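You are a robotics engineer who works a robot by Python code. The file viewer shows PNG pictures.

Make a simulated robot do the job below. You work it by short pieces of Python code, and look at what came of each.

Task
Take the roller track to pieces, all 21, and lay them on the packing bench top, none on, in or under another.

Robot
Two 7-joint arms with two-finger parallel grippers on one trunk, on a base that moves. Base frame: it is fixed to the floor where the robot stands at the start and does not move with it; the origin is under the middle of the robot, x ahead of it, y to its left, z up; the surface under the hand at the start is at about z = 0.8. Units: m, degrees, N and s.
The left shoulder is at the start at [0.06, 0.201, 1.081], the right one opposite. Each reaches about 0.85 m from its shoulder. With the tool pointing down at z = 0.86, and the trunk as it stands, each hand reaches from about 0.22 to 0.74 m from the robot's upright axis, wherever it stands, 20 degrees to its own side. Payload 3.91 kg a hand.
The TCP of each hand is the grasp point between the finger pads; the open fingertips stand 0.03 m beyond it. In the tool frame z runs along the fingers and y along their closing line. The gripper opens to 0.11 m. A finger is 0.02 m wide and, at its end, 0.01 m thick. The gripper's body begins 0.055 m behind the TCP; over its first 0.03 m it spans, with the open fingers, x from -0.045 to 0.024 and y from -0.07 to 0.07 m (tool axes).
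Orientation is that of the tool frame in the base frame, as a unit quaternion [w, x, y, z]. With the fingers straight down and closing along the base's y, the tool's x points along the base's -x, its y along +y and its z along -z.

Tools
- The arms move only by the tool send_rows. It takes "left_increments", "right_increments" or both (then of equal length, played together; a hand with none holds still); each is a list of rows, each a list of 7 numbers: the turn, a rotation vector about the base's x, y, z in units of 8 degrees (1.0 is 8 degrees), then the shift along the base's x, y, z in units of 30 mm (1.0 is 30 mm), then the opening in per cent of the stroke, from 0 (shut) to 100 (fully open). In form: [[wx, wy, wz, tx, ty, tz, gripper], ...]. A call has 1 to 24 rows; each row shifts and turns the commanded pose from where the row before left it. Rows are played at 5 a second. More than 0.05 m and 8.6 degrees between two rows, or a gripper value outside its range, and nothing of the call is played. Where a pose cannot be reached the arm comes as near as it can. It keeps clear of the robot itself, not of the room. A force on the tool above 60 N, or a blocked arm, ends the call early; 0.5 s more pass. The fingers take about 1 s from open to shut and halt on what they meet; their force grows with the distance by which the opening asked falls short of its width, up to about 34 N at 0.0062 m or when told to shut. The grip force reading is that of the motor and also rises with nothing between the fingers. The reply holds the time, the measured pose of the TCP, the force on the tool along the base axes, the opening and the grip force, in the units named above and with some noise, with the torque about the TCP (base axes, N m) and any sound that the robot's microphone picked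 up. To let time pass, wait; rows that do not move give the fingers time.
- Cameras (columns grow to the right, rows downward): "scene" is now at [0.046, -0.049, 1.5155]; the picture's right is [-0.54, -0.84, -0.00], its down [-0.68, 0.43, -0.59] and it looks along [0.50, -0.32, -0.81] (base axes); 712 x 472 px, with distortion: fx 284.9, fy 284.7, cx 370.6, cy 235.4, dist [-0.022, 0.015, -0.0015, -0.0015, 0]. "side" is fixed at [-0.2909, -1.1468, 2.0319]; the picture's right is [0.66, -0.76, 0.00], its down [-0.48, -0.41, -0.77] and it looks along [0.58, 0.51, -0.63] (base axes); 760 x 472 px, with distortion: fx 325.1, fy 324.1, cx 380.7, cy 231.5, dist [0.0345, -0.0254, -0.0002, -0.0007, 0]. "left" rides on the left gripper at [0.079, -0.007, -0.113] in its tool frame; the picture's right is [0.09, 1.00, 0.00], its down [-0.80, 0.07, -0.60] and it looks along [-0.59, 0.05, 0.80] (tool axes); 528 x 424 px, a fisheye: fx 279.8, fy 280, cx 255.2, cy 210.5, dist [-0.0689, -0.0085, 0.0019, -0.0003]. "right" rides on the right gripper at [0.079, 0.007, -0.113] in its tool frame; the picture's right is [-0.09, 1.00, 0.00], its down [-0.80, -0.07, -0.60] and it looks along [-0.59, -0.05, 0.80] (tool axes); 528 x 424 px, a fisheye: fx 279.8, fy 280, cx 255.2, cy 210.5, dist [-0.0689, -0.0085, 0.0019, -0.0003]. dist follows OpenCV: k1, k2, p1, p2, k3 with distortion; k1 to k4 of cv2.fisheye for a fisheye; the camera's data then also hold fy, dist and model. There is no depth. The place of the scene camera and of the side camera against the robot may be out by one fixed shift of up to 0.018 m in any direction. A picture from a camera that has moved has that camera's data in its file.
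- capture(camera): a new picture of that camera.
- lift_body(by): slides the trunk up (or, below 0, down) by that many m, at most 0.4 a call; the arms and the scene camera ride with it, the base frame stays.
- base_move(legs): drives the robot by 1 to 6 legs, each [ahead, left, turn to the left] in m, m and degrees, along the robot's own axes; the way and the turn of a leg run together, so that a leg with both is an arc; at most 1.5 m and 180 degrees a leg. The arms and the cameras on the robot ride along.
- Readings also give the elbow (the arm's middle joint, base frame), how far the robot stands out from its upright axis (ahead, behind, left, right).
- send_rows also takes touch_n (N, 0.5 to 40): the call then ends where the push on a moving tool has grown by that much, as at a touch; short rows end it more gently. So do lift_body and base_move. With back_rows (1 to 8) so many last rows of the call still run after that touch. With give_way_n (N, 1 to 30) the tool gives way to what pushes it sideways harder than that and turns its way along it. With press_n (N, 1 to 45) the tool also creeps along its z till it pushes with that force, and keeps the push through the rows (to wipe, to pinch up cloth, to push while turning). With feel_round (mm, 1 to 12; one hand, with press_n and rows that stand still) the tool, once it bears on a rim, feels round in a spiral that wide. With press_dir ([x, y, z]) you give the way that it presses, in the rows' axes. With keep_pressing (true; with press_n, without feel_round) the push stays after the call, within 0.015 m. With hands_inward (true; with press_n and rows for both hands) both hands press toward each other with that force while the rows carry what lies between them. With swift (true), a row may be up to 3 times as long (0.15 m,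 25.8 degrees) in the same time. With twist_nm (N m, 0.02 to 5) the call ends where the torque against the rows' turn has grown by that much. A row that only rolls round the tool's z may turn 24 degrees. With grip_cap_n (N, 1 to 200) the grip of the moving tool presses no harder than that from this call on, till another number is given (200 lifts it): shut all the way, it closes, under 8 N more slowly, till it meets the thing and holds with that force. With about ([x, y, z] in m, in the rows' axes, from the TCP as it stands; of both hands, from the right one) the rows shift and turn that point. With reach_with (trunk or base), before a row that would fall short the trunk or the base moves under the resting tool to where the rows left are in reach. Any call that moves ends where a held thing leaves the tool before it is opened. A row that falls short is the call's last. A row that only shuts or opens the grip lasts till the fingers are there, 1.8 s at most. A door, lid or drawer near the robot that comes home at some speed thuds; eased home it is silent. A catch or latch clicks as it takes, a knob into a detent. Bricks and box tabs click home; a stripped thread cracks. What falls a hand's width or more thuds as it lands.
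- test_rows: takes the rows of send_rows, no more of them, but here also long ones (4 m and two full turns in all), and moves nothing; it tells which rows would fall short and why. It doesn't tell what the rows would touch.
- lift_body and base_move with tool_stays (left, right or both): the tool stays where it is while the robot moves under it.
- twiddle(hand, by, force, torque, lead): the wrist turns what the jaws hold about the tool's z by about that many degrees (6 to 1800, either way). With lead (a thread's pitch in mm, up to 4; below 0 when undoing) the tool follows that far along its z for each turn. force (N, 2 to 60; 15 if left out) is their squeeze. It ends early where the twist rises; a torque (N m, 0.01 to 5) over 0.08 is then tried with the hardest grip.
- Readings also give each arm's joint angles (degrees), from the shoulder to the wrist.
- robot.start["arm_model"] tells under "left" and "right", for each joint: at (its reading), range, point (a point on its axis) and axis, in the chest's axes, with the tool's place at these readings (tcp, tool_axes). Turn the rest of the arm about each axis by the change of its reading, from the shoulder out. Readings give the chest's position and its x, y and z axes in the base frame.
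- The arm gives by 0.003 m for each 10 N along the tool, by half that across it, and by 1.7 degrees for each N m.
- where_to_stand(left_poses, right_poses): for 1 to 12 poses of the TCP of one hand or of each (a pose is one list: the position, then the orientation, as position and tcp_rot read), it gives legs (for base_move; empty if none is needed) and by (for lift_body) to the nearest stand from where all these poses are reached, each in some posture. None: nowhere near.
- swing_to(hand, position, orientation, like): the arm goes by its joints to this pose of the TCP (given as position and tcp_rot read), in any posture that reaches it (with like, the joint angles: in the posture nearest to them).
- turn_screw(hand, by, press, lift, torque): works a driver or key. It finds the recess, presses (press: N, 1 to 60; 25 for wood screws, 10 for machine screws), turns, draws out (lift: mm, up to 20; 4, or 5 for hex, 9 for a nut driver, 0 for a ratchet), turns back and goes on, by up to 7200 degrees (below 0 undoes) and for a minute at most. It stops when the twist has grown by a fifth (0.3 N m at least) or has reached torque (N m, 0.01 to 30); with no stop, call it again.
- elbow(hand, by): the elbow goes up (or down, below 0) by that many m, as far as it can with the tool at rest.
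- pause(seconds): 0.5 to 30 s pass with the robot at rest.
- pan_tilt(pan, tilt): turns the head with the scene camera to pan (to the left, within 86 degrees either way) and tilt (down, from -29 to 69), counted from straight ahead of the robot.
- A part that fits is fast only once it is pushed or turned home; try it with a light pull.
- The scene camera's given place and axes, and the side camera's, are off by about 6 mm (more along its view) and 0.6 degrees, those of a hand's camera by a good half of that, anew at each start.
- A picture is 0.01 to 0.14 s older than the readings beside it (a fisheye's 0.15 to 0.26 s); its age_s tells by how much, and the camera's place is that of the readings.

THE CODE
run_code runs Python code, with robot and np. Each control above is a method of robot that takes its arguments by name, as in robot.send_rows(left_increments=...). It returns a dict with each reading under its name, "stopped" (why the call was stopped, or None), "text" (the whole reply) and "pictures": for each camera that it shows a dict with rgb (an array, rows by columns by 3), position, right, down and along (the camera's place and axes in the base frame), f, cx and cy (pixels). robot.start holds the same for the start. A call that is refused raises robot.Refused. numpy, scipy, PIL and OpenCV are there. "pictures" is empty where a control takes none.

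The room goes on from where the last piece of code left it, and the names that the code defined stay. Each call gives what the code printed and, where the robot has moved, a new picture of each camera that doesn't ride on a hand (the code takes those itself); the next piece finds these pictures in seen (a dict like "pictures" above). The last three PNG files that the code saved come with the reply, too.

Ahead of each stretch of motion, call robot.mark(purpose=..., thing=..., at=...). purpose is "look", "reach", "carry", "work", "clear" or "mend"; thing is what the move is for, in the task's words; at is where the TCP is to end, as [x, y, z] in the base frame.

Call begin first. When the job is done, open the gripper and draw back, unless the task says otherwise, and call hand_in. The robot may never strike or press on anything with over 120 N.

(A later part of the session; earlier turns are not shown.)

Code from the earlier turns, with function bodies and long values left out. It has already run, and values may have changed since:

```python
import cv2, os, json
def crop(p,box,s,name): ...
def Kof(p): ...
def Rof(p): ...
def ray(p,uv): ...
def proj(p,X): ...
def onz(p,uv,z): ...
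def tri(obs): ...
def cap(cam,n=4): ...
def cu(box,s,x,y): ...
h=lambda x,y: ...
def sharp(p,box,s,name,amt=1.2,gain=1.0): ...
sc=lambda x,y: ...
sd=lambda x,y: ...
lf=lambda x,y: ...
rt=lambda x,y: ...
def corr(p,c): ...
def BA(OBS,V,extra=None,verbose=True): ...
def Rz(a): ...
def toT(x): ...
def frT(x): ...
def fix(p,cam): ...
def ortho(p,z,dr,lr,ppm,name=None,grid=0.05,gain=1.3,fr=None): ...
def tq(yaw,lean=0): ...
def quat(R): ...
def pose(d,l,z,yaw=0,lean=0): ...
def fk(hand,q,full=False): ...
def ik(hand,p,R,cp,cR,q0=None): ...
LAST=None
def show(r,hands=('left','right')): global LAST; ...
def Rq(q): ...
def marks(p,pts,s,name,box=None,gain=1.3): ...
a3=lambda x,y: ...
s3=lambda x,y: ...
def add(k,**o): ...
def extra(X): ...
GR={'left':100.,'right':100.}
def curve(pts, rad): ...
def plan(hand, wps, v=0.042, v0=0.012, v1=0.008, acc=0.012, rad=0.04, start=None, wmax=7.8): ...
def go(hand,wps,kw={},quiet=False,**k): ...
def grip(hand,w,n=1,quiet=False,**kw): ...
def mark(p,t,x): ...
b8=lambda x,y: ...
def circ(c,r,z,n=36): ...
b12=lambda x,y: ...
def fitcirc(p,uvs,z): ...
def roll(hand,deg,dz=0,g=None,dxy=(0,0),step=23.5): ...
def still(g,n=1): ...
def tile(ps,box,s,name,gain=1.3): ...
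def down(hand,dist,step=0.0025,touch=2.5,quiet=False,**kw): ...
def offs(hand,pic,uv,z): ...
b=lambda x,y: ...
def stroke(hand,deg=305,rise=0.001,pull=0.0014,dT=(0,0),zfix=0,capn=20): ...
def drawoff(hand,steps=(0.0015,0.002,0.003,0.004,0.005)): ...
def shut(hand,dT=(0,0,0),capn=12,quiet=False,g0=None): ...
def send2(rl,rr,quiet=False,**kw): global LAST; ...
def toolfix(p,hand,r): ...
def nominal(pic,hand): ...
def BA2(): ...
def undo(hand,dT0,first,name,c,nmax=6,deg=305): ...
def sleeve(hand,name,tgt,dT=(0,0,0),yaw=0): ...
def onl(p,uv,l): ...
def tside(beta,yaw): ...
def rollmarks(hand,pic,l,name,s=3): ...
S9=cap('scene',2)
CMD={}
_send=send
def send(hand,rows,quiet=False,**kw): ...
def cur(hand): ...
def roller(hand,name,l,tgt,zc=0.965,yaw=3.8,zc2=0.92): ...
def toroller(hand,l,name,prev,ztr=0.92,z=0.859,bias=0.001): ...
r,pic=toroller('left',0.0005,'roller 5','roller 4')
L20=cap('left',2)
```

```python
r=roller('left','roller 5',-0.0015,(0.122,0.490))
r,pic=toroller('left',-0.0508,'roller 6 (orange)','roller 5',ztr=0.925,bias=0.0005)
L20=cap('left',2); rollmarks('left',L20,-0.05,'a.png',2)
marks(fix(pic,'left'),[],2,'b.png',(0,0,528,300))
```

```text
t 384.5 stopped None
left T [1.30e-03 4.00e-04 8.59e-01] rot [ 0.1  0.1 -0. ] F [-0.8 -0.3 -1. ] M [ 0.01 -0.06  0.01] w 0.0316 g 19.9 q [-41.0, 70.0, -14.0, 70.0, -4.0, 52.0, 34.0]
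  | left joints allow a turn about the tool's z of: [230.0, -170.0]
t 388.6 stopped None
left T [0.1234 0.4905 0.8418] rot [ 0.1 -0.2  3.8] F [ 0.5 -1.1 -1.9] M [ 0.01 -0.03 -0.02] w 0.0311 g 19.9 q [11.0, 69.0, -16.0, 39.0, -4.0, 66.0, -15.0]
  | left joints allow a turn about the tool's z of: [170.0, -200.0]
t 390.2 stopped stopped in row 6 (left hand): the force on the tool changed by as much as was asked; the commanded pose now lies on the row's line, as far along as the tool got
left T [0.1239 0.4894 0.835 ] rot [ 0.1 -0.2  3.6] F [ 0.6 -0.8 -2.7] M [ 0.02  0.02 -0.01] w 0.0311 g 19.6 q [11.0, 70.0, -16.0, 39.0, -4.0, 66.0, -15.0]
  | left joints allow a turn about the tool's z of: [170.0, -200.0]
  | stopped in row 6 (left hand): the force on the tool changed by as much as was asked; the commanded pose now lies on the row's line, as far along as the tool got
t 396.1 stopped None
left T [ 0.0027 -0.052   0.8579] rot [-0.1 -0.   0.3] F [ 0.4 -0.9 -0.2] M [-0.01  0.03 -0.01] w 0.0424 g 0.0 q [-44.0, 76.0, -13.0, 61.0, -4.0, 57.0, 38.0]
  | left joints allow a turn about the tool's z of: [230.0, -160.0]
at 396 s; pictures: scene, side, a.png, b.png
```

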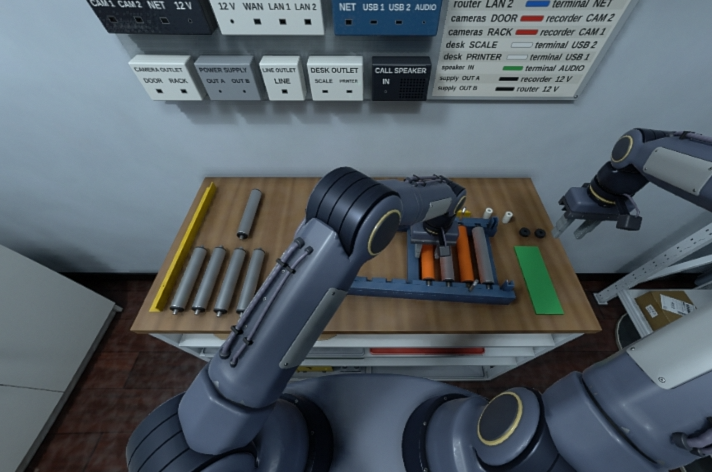

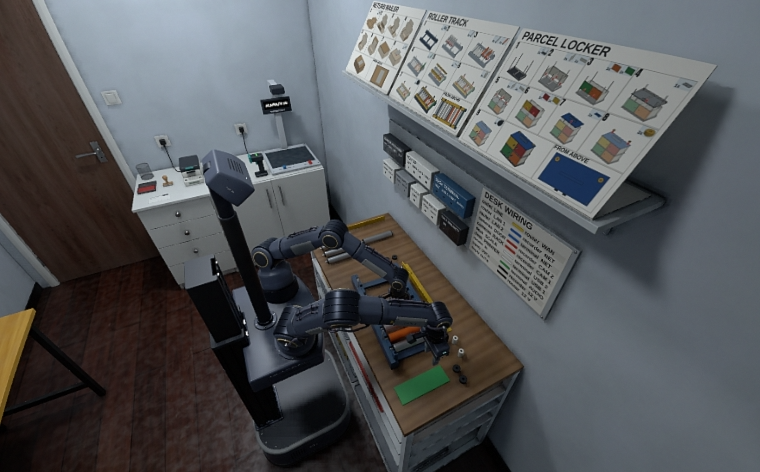

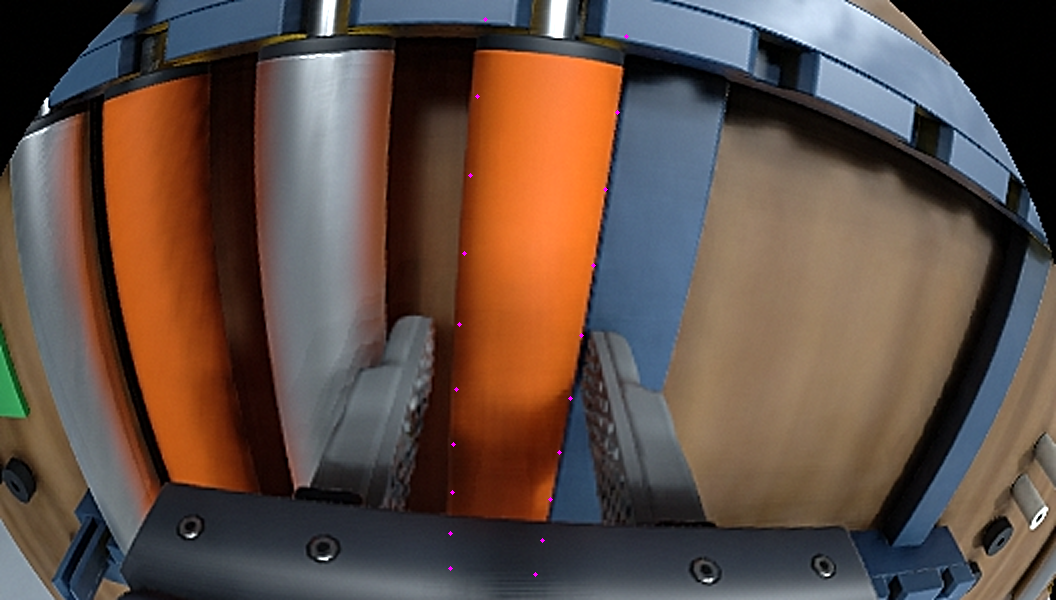

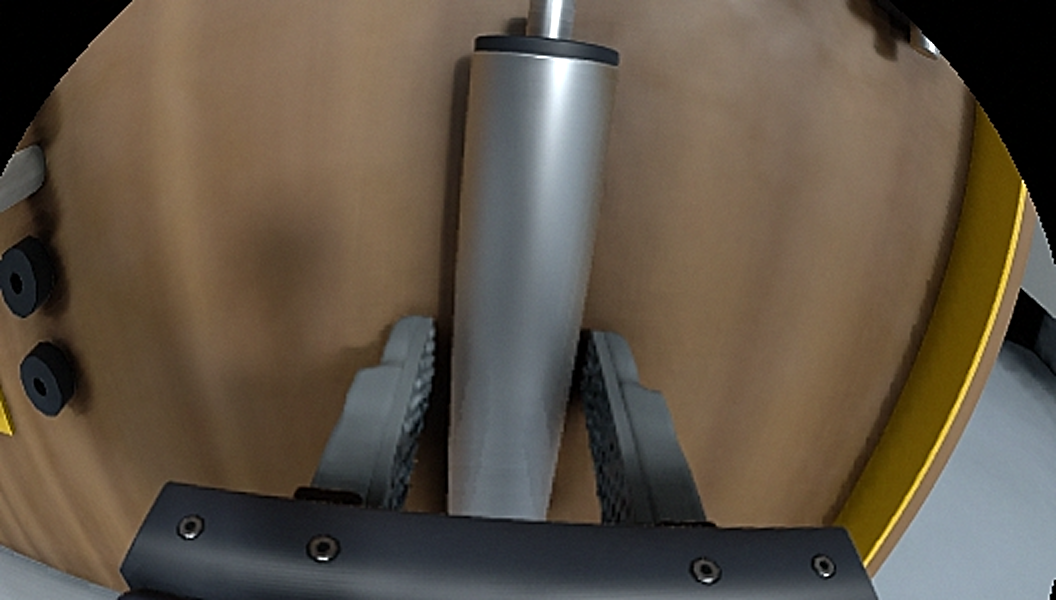

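```python
r=roller('left','roller 6 (orange)',-0.0507,(0.122,0.434))
r,pic=toroller('left',-0.1005,'roller 7','roller 6 (orange)',ztr=0.925,bias=0.0008)
assert not r['stopped'] and np.linalg.norm(r['left_force'])<3
r=roller('left','roller 7',-0.1007,(0.122,0.378))
L20=cap('left',2); marks(fix(L20,'left'),[],2,'b.png',(0,0,528,300))
S9=cap('scene',2); ortho(fix(S9,'scene'),0.816,(-0.28,0.33),(-0.5,0.75),1100,'c.png')
```

```text
t 397.2 stopped None
left T [ 0.0032 -0.0512  0.8581] rot [0.2 0.1 0.3] F [-0.8  2.6  0.3] M [ 0.03 -0.04  0.01] w 0.0314 g 20.0 q [-44.0, 76.0, -13.0, 60.0, -4.0, 57.0, 38.0]
  | left joints allow a turn about the tool's z of: [230.0, -160.0]
t 401.7 stopped None
left T [0.123  0.4356 0.8416] rot [-0.4 -0.2  3.9] F [ 0.3  0.3 -2.1] M [0.02 0.01 0.01] w 0.0314 g 20.2 q [6.0, 67.0, -16.0, 47.0, -5.0, 62.0, -10.0]
  | left joints allow a turn about the tool's z of: [180.0, -200.0]
t 403.2 stopped stopped in row 5 (left hand): the force on the tool changed by as much as was asked; the commanded pose now lies on the row's line, as far along as the tool got
left T [0.1213 0.4337 0.8332] rot [-0.4 -0.2  3.9] F [ 0.4  0.1 -2.6] M [-0.02 -0.02  0.  ] w 0.0314 g 20.3 q [6.0, 68.0, -16.0, 47.0, -5.0, 62.0, -9.0]
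  | left joints allow a turn about the tool's z of: [180.0, -200.0]
  | stopped in row 5 (left hand): the force on the tool changed by as much as was asked; the commanded pose now lies on the row's line, as far along as the tool got
t 408.6 stopped None
left T [ 0.0033 -0.1009  0.8605] rot [-0.   0.1 -0.3] F [0.7 0.4 0.9] M [ 0.01 -0.03 -0.01] w 0.0423 g 0.1 q [-46.0, 82.0, -12.0, 49.0, -3.0, 63.0, 41.0]
  | left joints allow a turn about the tool's z of: [230.0, -150.0]
t 409.6 stopped None
left T [ 0.0032 -0.1015  0.8608] rot [-0.2  0.2 -0.3] F [ 0.4 -3.2  0. ] M [-0.03  0.03 -0.02] w 0.0313 g 19.9 q [-46.0, 82.0, -12.0, 49.0, -3.0, 63.0, 41.0]
  | left joints allow a turn about the tool's z of: [230.0, -150.0]
t 413.6 stopped None
left T [0.1228 0.3814 0.8423] rot [ 0.5 -0.   3.6] F [ 0.4 -0.4 -3.4] M [-0.   -0.01 -0.02] w 0.0313 g 19.3 q [-0.0, 67.0, -16.0, 52.0, -6.0, 60.0, -3.0]
  | left joints allow a turn about the tool's z of: [180.0, -200.0]
t 415.3 stopped stopped in row 6 (left hand): the force on the tool changed by as much as was asked; the commanded pose now lies on the row's line, as far along as the tool got
left T [0.1223 0.3814 0.8353] rot [0.4 0.1 3.6] F [-0.   0.7 -1. ] M [ 0.03 -0.12  0.01] w 0.0313 g 19.5 q [0.0, 68.0, -16.0, 52.0, -6.0, 59.0, -3.0]
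  | left joints allow a turn about the tool's z of: [180.0, -200.0]
  | stopped in row 6 (left hand): the force on the tool changed by as much as was asked; the commanded pose now lies on the row's line, as far along as the tool got
at 415 s; pictures: scene, side, b.png, c.png
```

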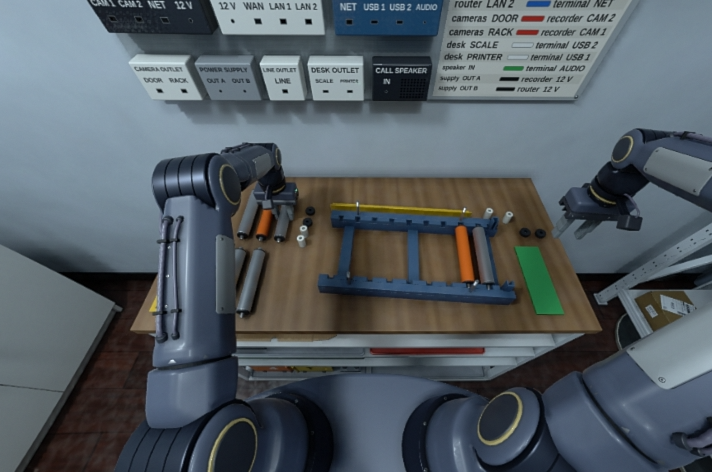

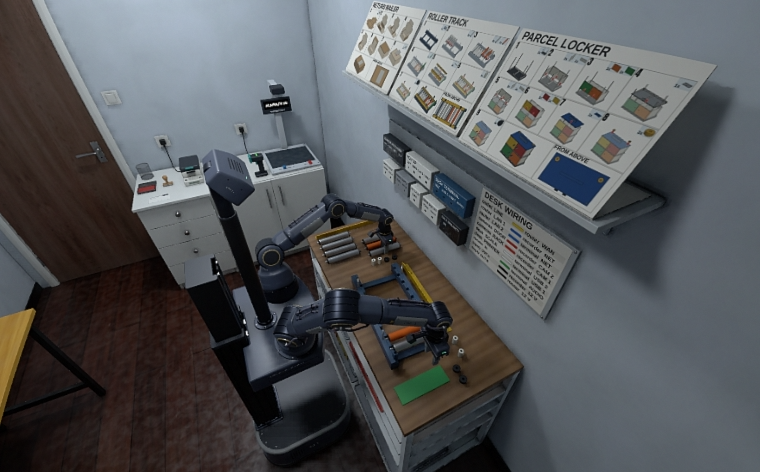

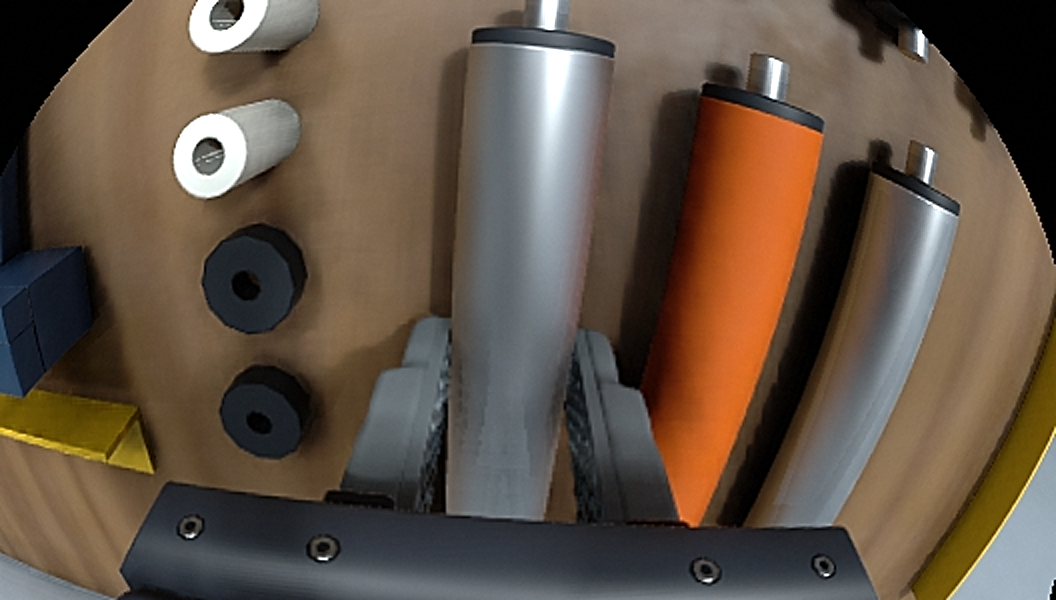

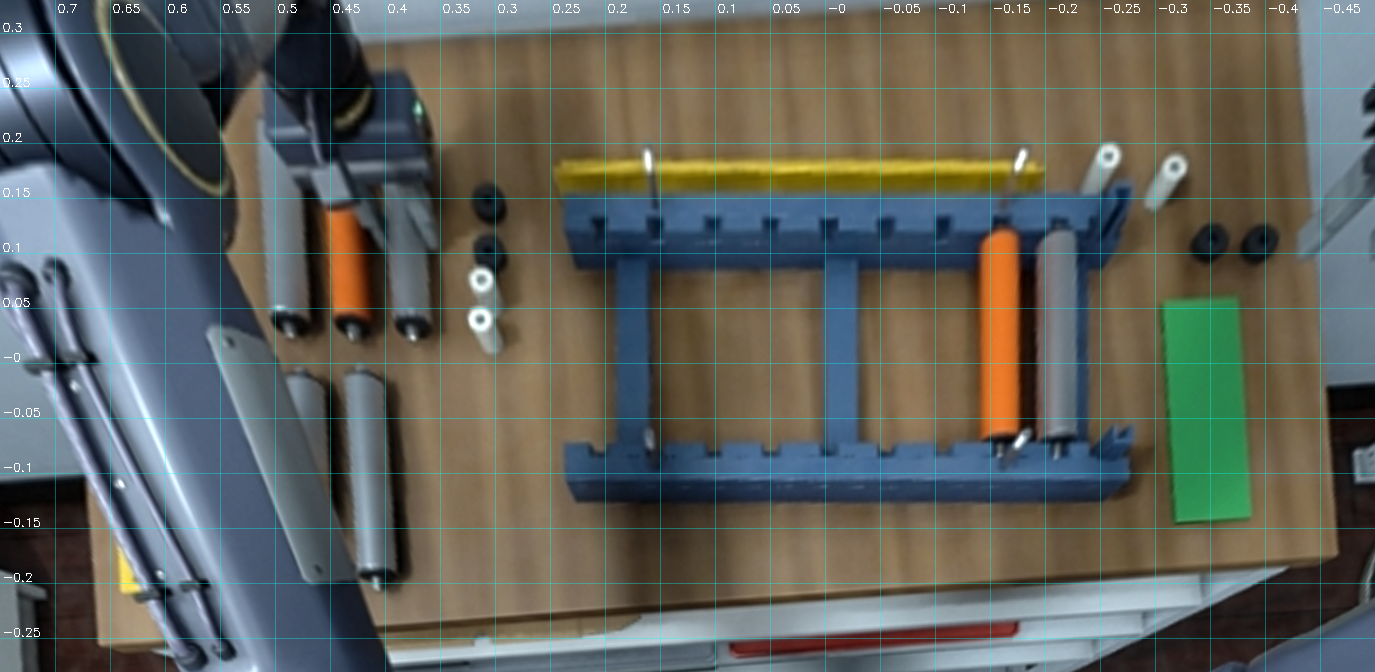

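```python
p,R=cur('left'); p=toT(p)
mark('clear','roller 7',[-0.07,0.66,1.03]); grip('left',0.040,quiet=True)
rl=plan('left',[([p[0],p[1],0.95],R),([-0.07,0.66,1.03],tq(10),0.11)],rad=0.06,v=0.046,v0=0.008)
# keep the fingers narrow till they are above the rollers
z=p[2]
for w in rl:
    z+=w[5]*0.03
    if z<0.90: w[6]=GR['left']
mark('reach','roller 8 (orange)',[0.0035,-0.15,0.859])
rr=plan('right',[([0.0035,-0.1497,0.96],tq(0),0.042),([0.0035,-0.1497,0.859],tq(0))],rad=0.05,v=0.035,v1=0.006)
print(len(rl),len(rr))
r=send2(rl,rr+still(rr[-1][6])); CMD.clear()
R14=cap('right',2); rollmarks('right',R14,-0.15,'a.png',2.5)
```

```text
13 10
t 419.9 stopped None
left T [-0.0714  0.6594  1.0289] rot [-0.3 -0.3 10.1] F [ 0.5  0.1 -0.1] M [-0.    0.01  0.  ] w 0.1097 g 0.0 q [24.0, 33.0, -19.0, 61.0, -5.0, 74.0, -32.0]
right T [ 0.0057 -0.1516  0.8588] rot [-0.1  0.1 -0.2] F [ 0.7 -0.1  0.5] M [-0.02 -0.03 -0.04] w 0.0409 g 0.0 q [17.0, 44.0, 12.0, 97.0, -42.0, 45.0, 28.0]
  | left joints allow a turn about the tool's z of: [150.0, -230.0]
  | right joints allow a turn about the tool's z of: [220.0, -210.0]
at 420 s; pictures: scene, side, a.png
```

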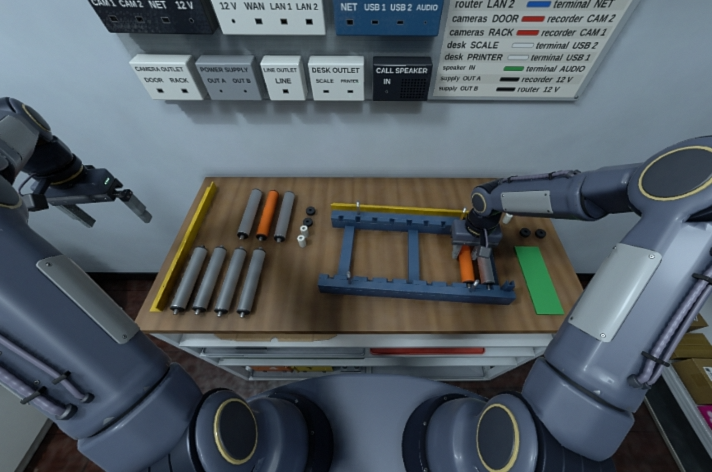

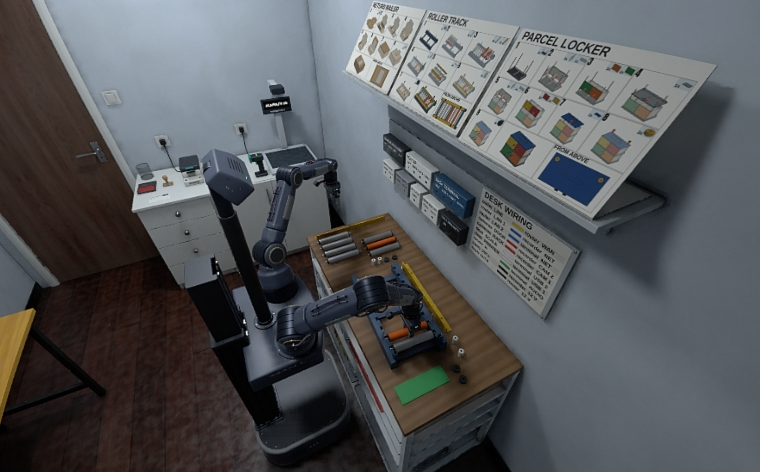

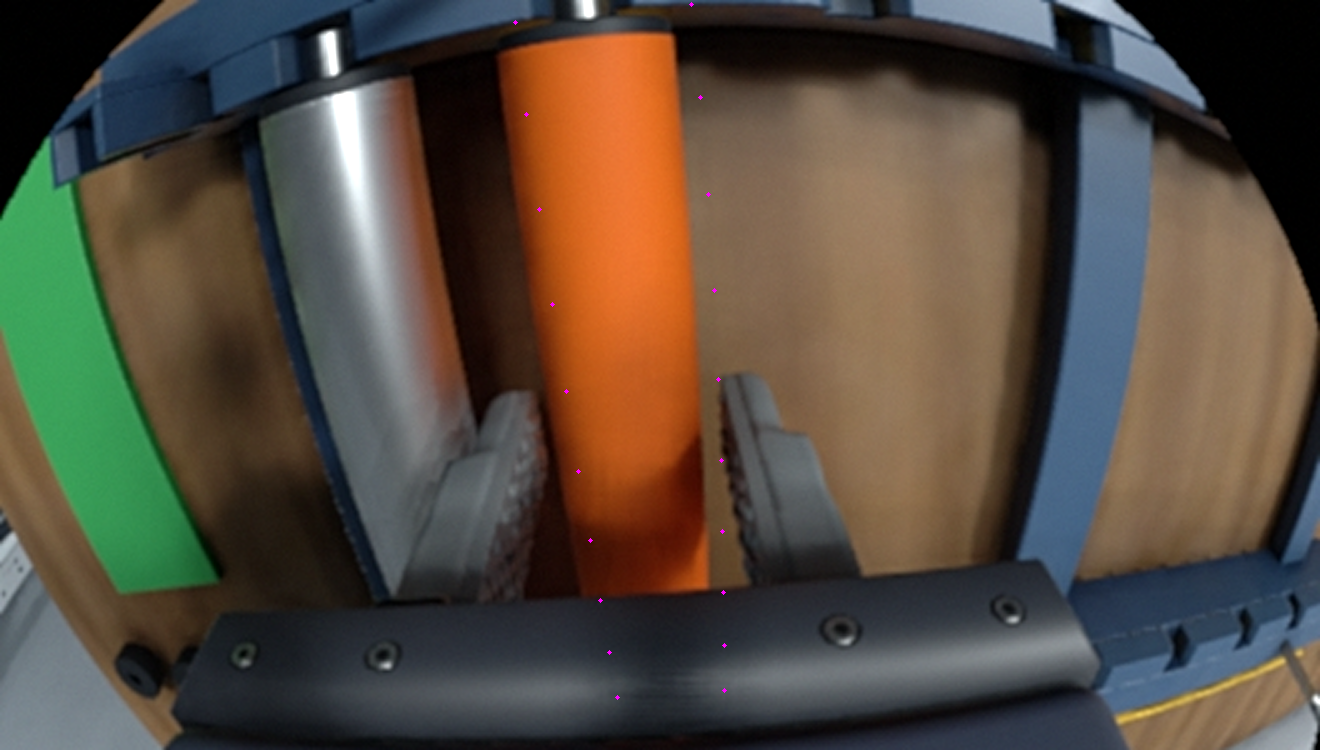

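```python
r=roller('right','roller 8 (orange)',-0.1534,(-0.107,0.354))
r,pic=toroller('right',-0.2022,'roller 9','roller 8 (orange)',ztr=0.95,bias=0.0)
R14=cap('right',2); rollmarks('right',R14,-0.2,'a.png',2.5)
marks(fix(pic,'right'),[],2,'b.png',(0,0,528,300))
```

```text
t 421.0 stopped None
right T [ 0.006  -0.1516  0.8591] rot [ 0.1  0.2 -0. ] F [0.1 4.5 0.1] M [0.05 0.   0.  ] w 0.0313 g 19.2 q [17.0, 44.0, 13.0, 97.0, -42.0, 45.0, 28.0]
  | right joints allow a turn about the tool's z of: [220.0, -210.0]
t 425.4 stopped None
right T [-0.1081  0.355   0.8401] rot [-0.3 -0.1  3.5] F [ 0.3 -0.2 -2.4] M [ 0.04 -0.    0.01] w 0.0313 g 19.3 q [-40.0, 84.0, 20.0, 57.0, -39.0, 63.0, 71.0]
  | right joints allow a turn about the tool's z of: [130.0, -250.0]
t 427.1 stopped stopped in row 6 (right hand): the force on the tool changed by as much as was asked; the commanded pose now lies on the row's line, as far along as the tool got
right T [-0.1083  0.3553  0.8349] rot [-0.3 -0.1  3.5] F [ 0.3 -0.3 -2.2] M [0.   0.06 0.04] w 0.0313 g 19.5 q [-40.0, 84.0, 20.0, 56.0, -39.0, 62.0, 71.0]
  | right joints allow a turn about the tool's z of: [130.0, -250.0]
  | stopped in row 6 (right hand): the force on the tool changed by as much as was asked; the commanded pose now lies on the row's line, as far along as the tool got
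t 433.0 stopped None
right T [ 0.0034 -0.2033  0.8587] rot [0.1 0.2 0.1] F [0.2 0.3 0.6] M [ 0.02  0.01 -0.01] w 0.0423 g 0.0 q [23.0, 42.0, 12.0, 96.0, -41.0, 45.0, 20.0]
  | right joints allow a turn about the tool's z of: [230.0, -210.0]
at 433 s; pictures: scene, side, a.png, b.png
```

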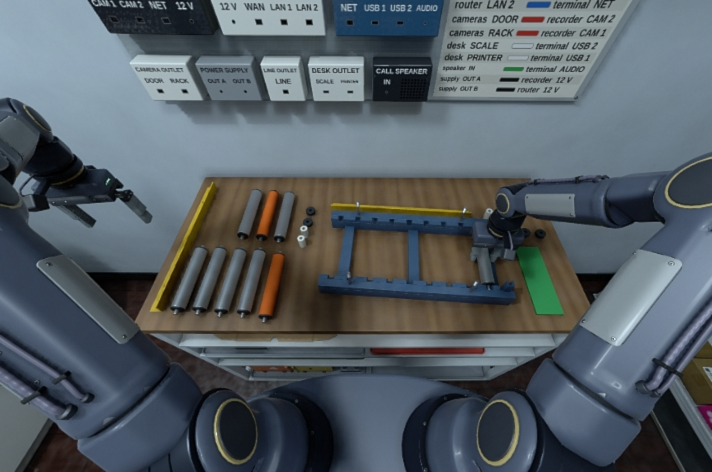

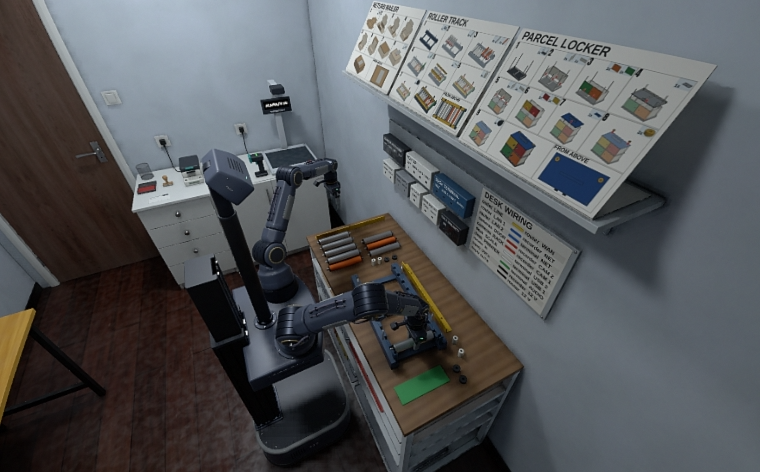

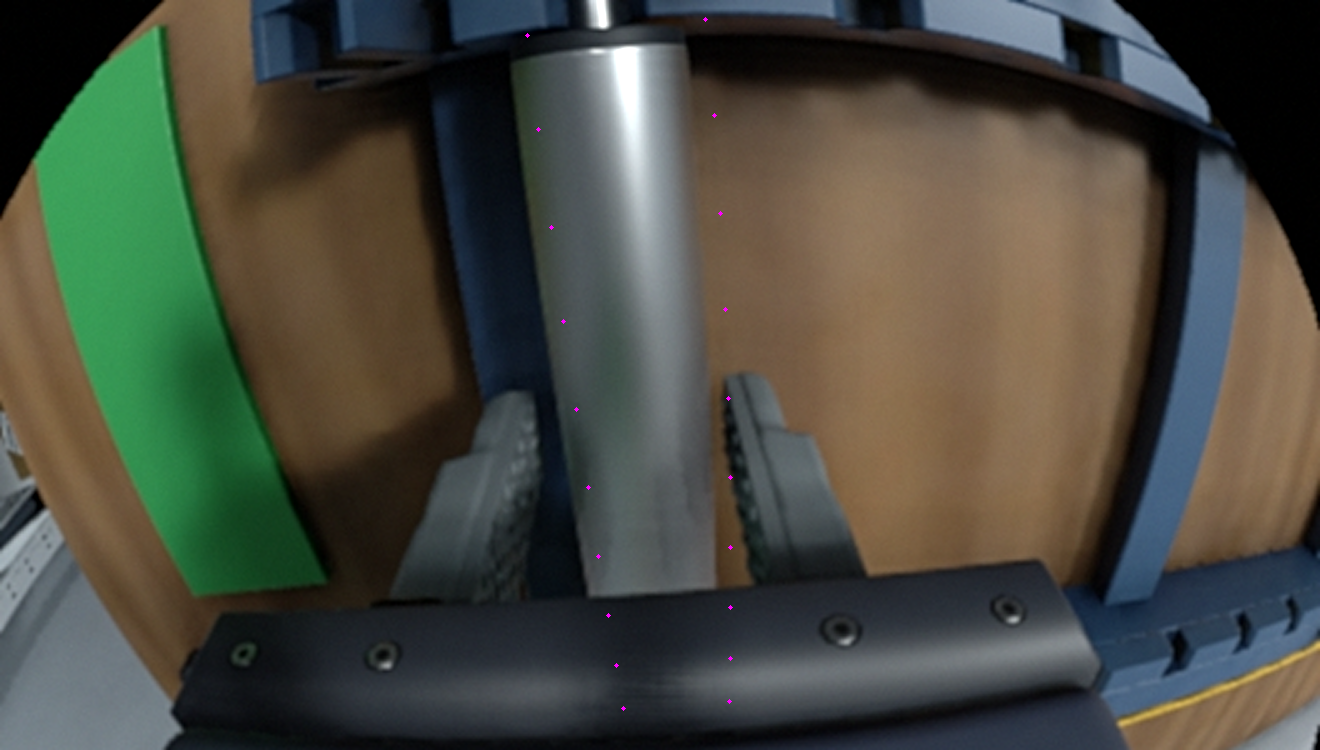

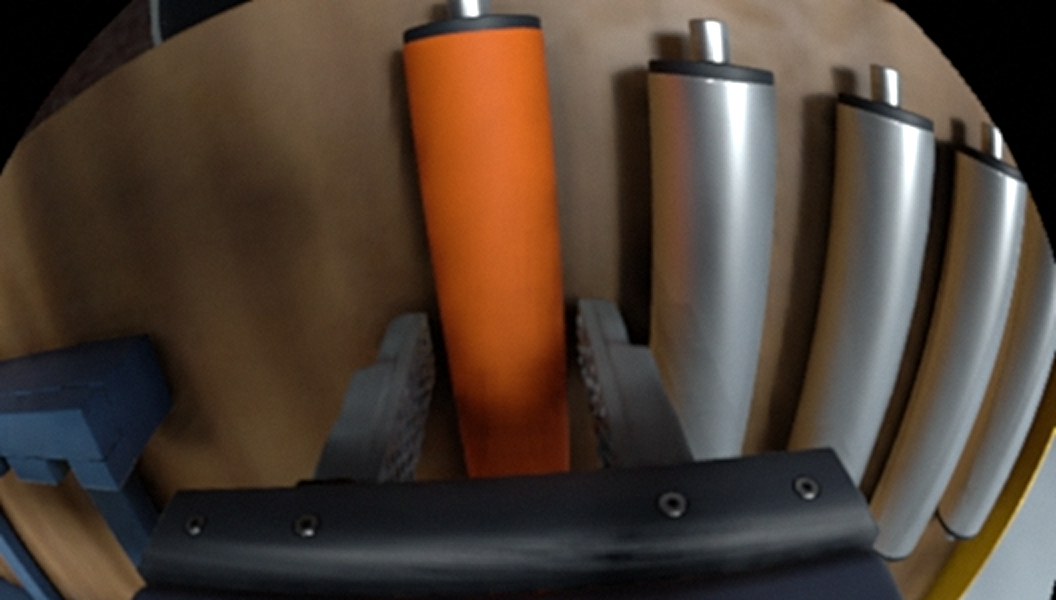

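```python
r=roller('right','roller 9',-0.2030,(-0.105,0.297))
p,R=cur('right'); p=toT(p)
end=[-0.17,-0.02,1.06]
mark('clear','roller 9',end); grip('right',0.042,quiet=True)
pic=cap('right',1)
rows=plan('right',[([p[0],p[1],1.0],R),(end,tq(3.8),0.11)],rad=0.07,v=0.046,v0=0.008)
z=p[2]
for w in rows:
    z+=w[5]*0.03
    if z<0.90: w[6]=GR['right']
r=send('right',rows)
marks(fix(pic,'right'),[],2,'b.png',(0,0,528,300))
S9=cap('scene',4); D9=cap('side',4); R15=cap('right',3)
marks(fix(R15,'right'),[],2.6,'a.png',(0,0,528,300))
marks(fix(D9,'side'),[],5,'c.png',(295,200,535,440),gain=1.9)
```

```text
t 433.9 stopped None
right T [ 0.0027 -0.2012  0.858 ] rot [0.2 0.3 0.2] F [0.6 3.2 0.8] M [0.06 0.01 0.02] w 0.0314 g 19.8 q [23.0, 42.0, 12.0, 96.0, -41.0, 45.0, 20.0]
  | right joints allow a turn about the tool's z of: [230.0, -210.0]
t 438.6 stopped None
right T [-0.1063  0.2959  0.8401] rot [-0.6 -0.1  3.9] F [-0.5  0.4 -3. ] M [ 0.02 -0.01  0.  ] w 0.0312 g 19.4 q [-36.0, 76.0, 18.0, 72.0, -41.0, 56.0, 72.0]
  | right joints allow a turn about the tool's z of: [150.0, -250.0]
t 440.2 stopped stopped in row 5 (right hand): the force on the tool changed by as much as was asked; the commanded pose now lies on the row's line, as far along as the tool got
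right T [-0.1058  0.2957  0.8341] rot [-0.5 -0.2  3.7] F [-0.5  0.3 -2.5] M [-0.01 -0.   -0.01] w 0.0312 g 19.8 q [-36.0, 77.0, 18.0, 71.0, -41.0, 55.0, 72.0]
  | right joints allow a turn about the tool's z of: [150.0, -250.0]
  | stopped in row 5 (right hand): the force on the tool changed by as much as was asked; the commanded pose now lies on the row's line, as far along as the tool got
t 444.1 stopped None
right T [-0.1691 -0.0195  1.0591] rot [-0.2 -0.1  3.5] F [ 0.4 -0.7 -0.2] M [ 0.01 -0.    0.  ] w 0.1099 g 0.1 q [-6.0, 10.0, 25.0, 119.0, -24.0, 65.0, 44.0]
  | right joints allow a turn about the tool's z of: [130.0, -260.0]
at 444 s; pictures: scene, side, b.png, a.png, c.png
```

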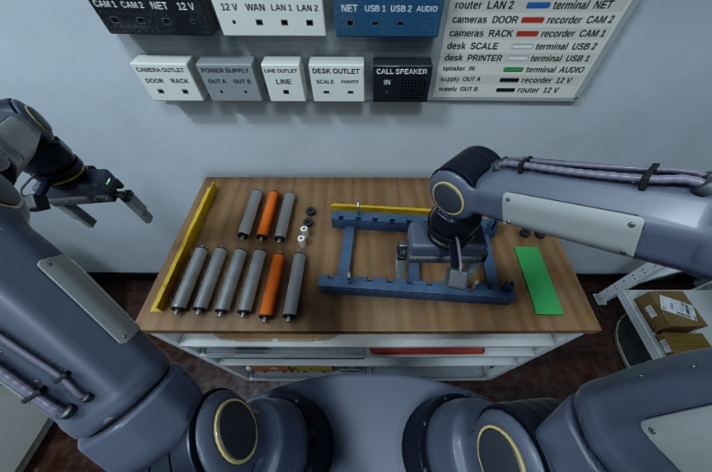

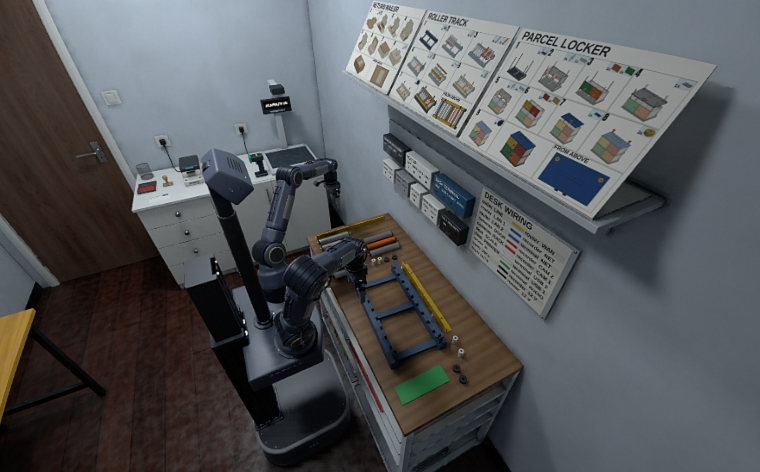

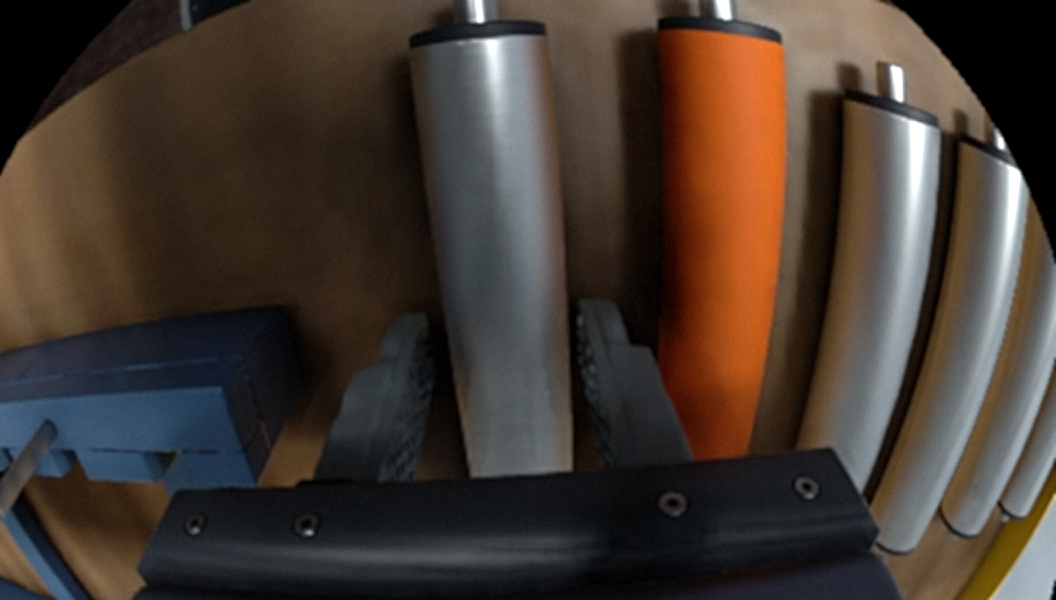

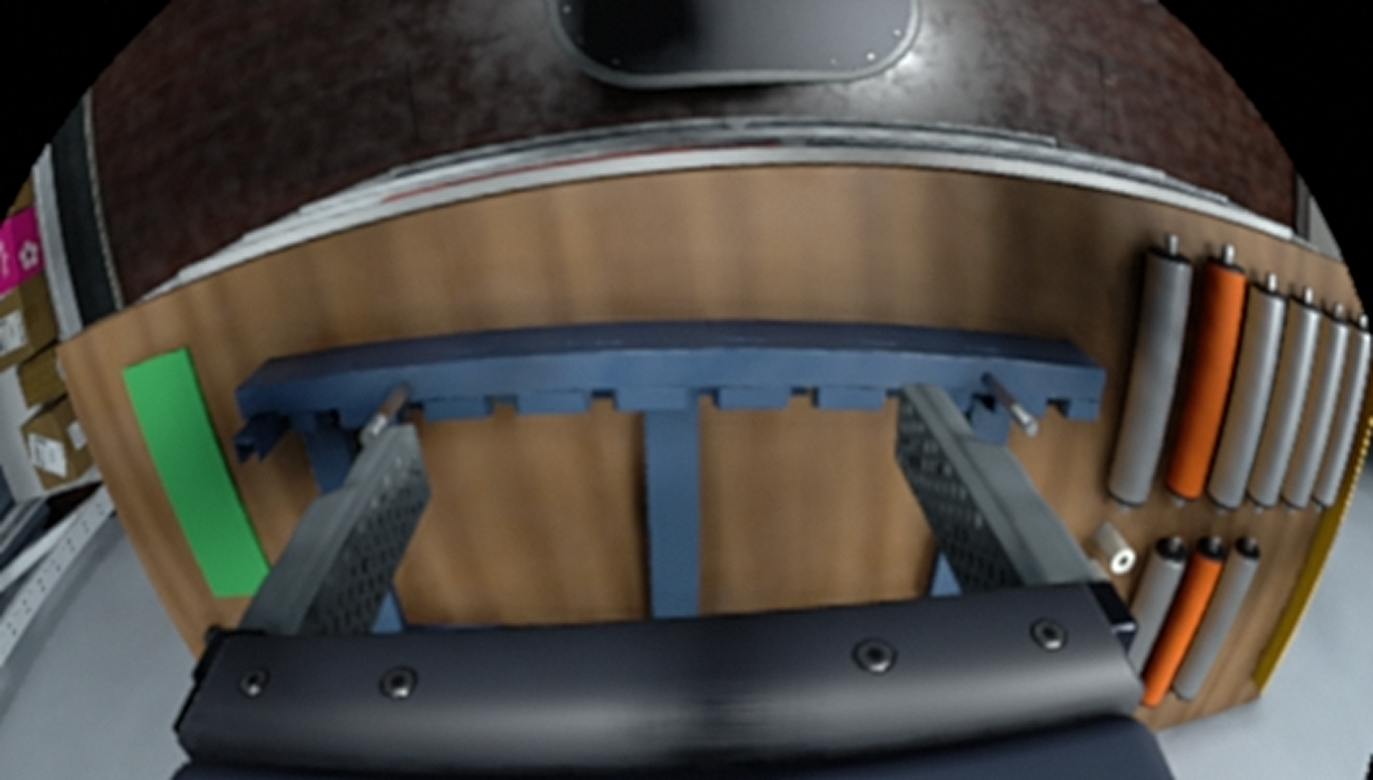

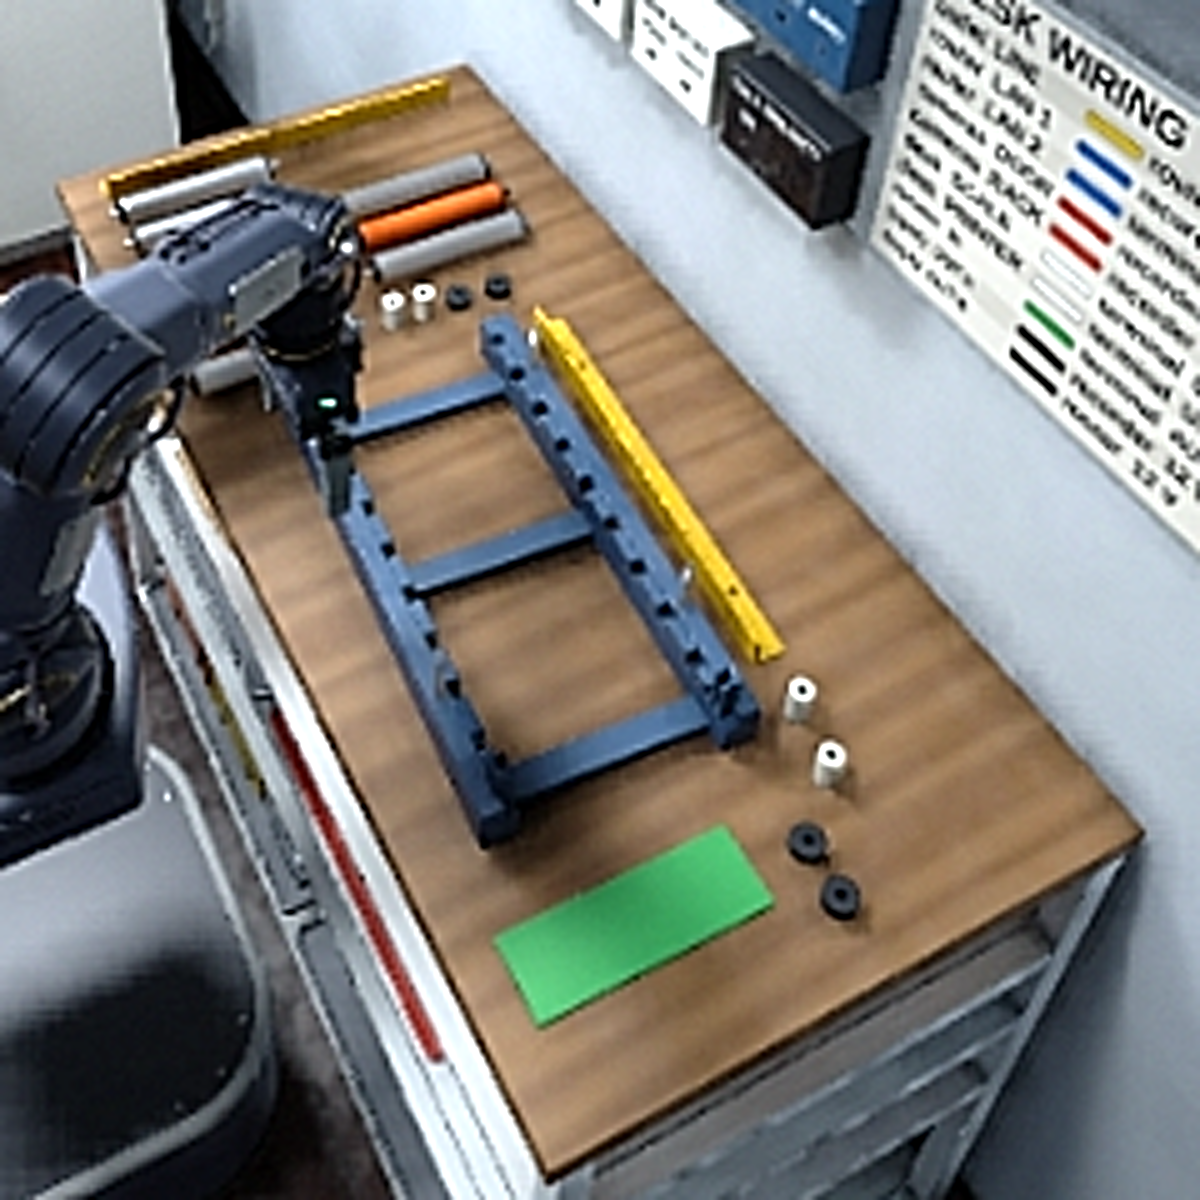

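```python
r=robot.pause(seconds=3); show(r)
S10=cap('scene',4); L22=cap('left',3)
box=(140,170,340,335)
a=S9['rgb'][box[1]:box[3],box[0]:box[2]].astype(float); b_=S10['rgb'][box[1]:box[3],box[0]:box[2]].astype(float)
dd=np.abs(cv2.GaussianBlur(a-b_,(0,0),0.8)).max(2); print('diff max',dd.max(),'mean',dd.mean())
ortho(fix(S10,'scene'),0.812,(-0.28,0.38),(-0.5,0.75),1100,'c.png',grid=None)
marks(fix(L22,'left'),[],2.6,'a.png',(0,0,528,300))
```

```text
t 447.1 stopped None
left T [-0.0714  0.6597  1.0288] rot [-0.3 -0.2 10.1] F [-0.4 -0.2  1.6] M [ 0.01 -0.02 -0.01] w 0.1097 g 0.0 q [24.0, 34.0, -19.0, 61.0, -5.0, 74.0, -32.0]
right T [-0.1691 -0.0193  1.0591] rot [-0.2 -0.1  3.5] F [ 0.   0.4 -0.4] M [0.02 0.01 0.01] w 0.1099 g 0.1 q [-6.0, 10.0, 25.0, 119.0, -24.0, 65.0, 44.0]
diff max 10.386828850491883 mean 0.5818087515814272
at 447 s; pictures: scene, side, c.png, a.png
```

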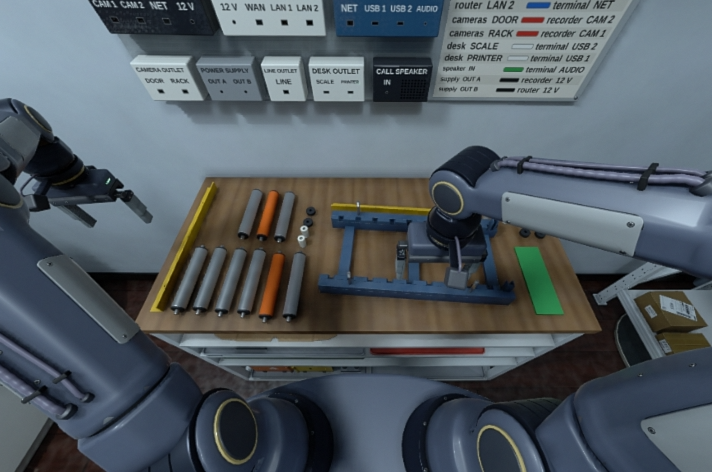

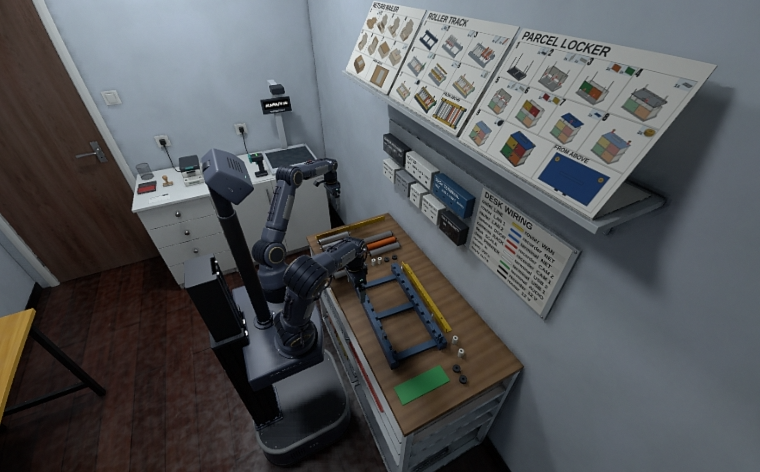

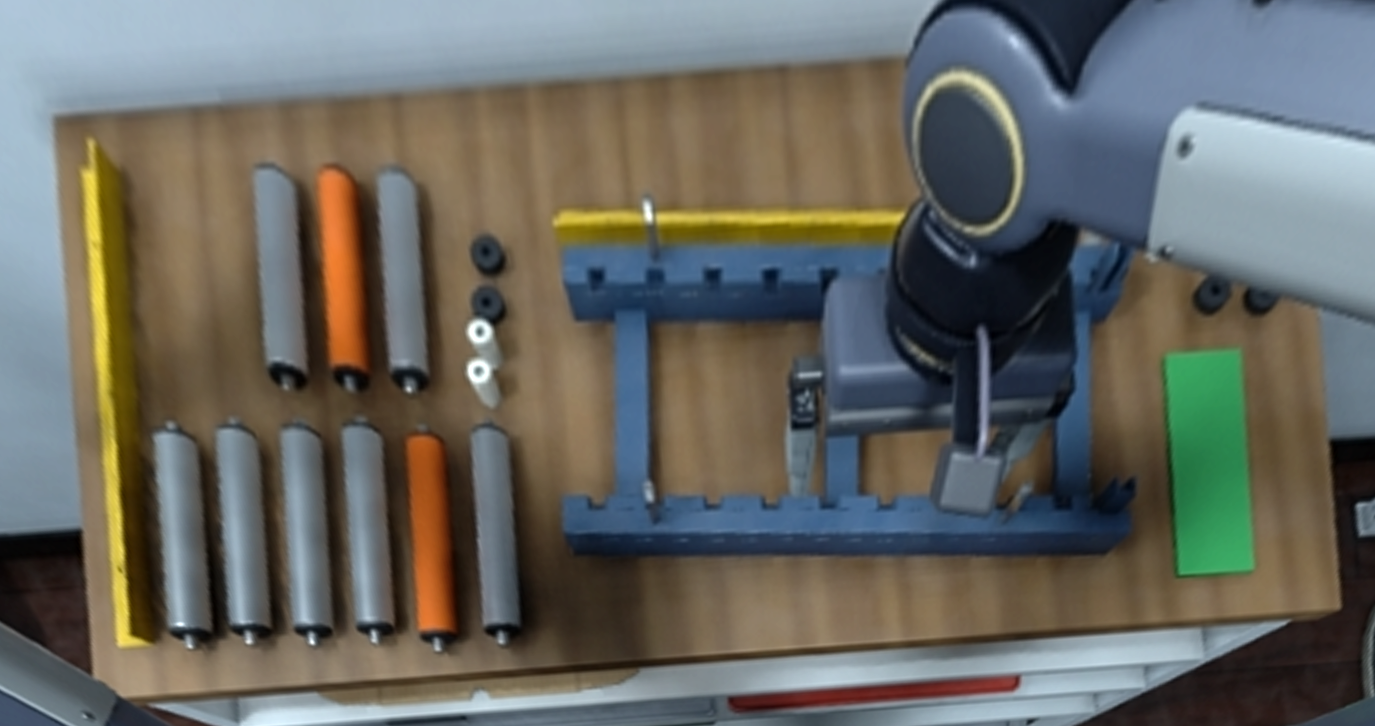

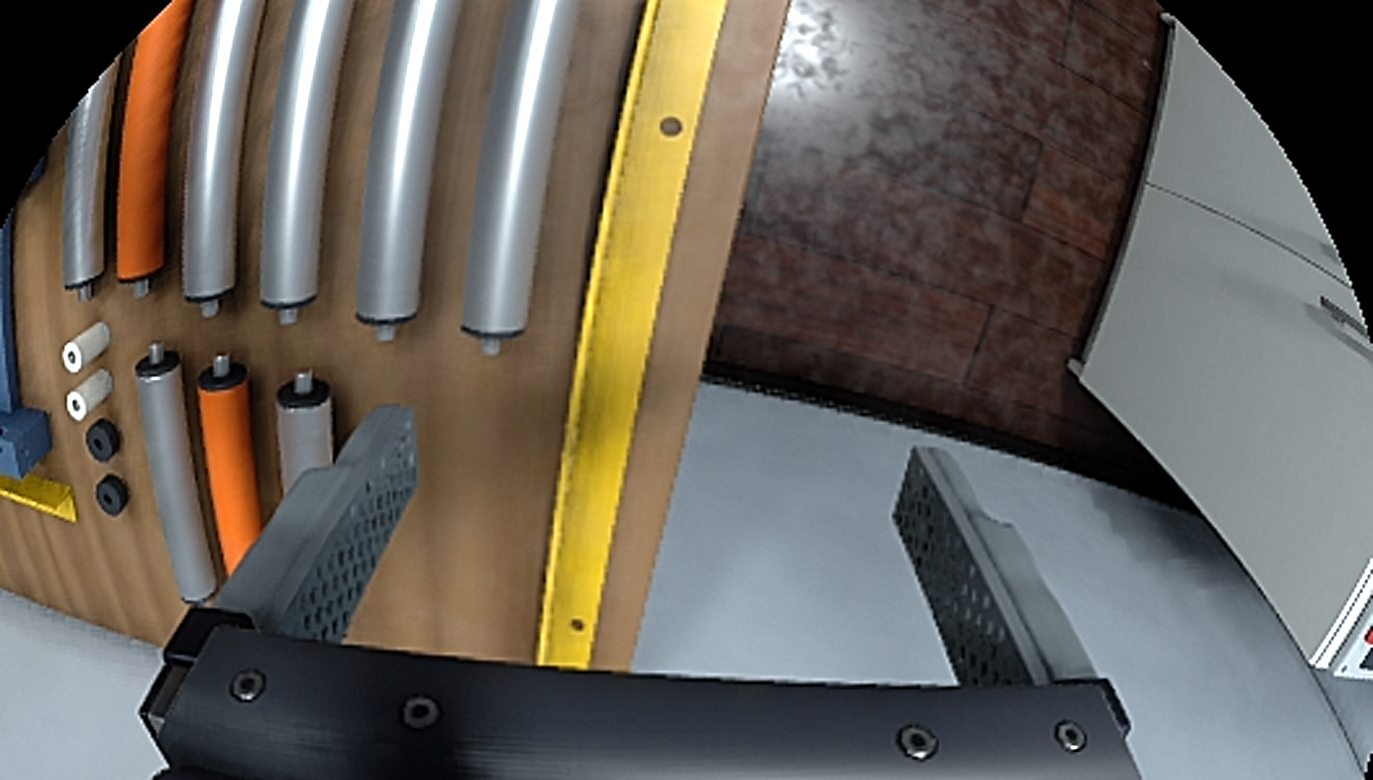

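Request:
hand_in()

```text
Handed in.
```

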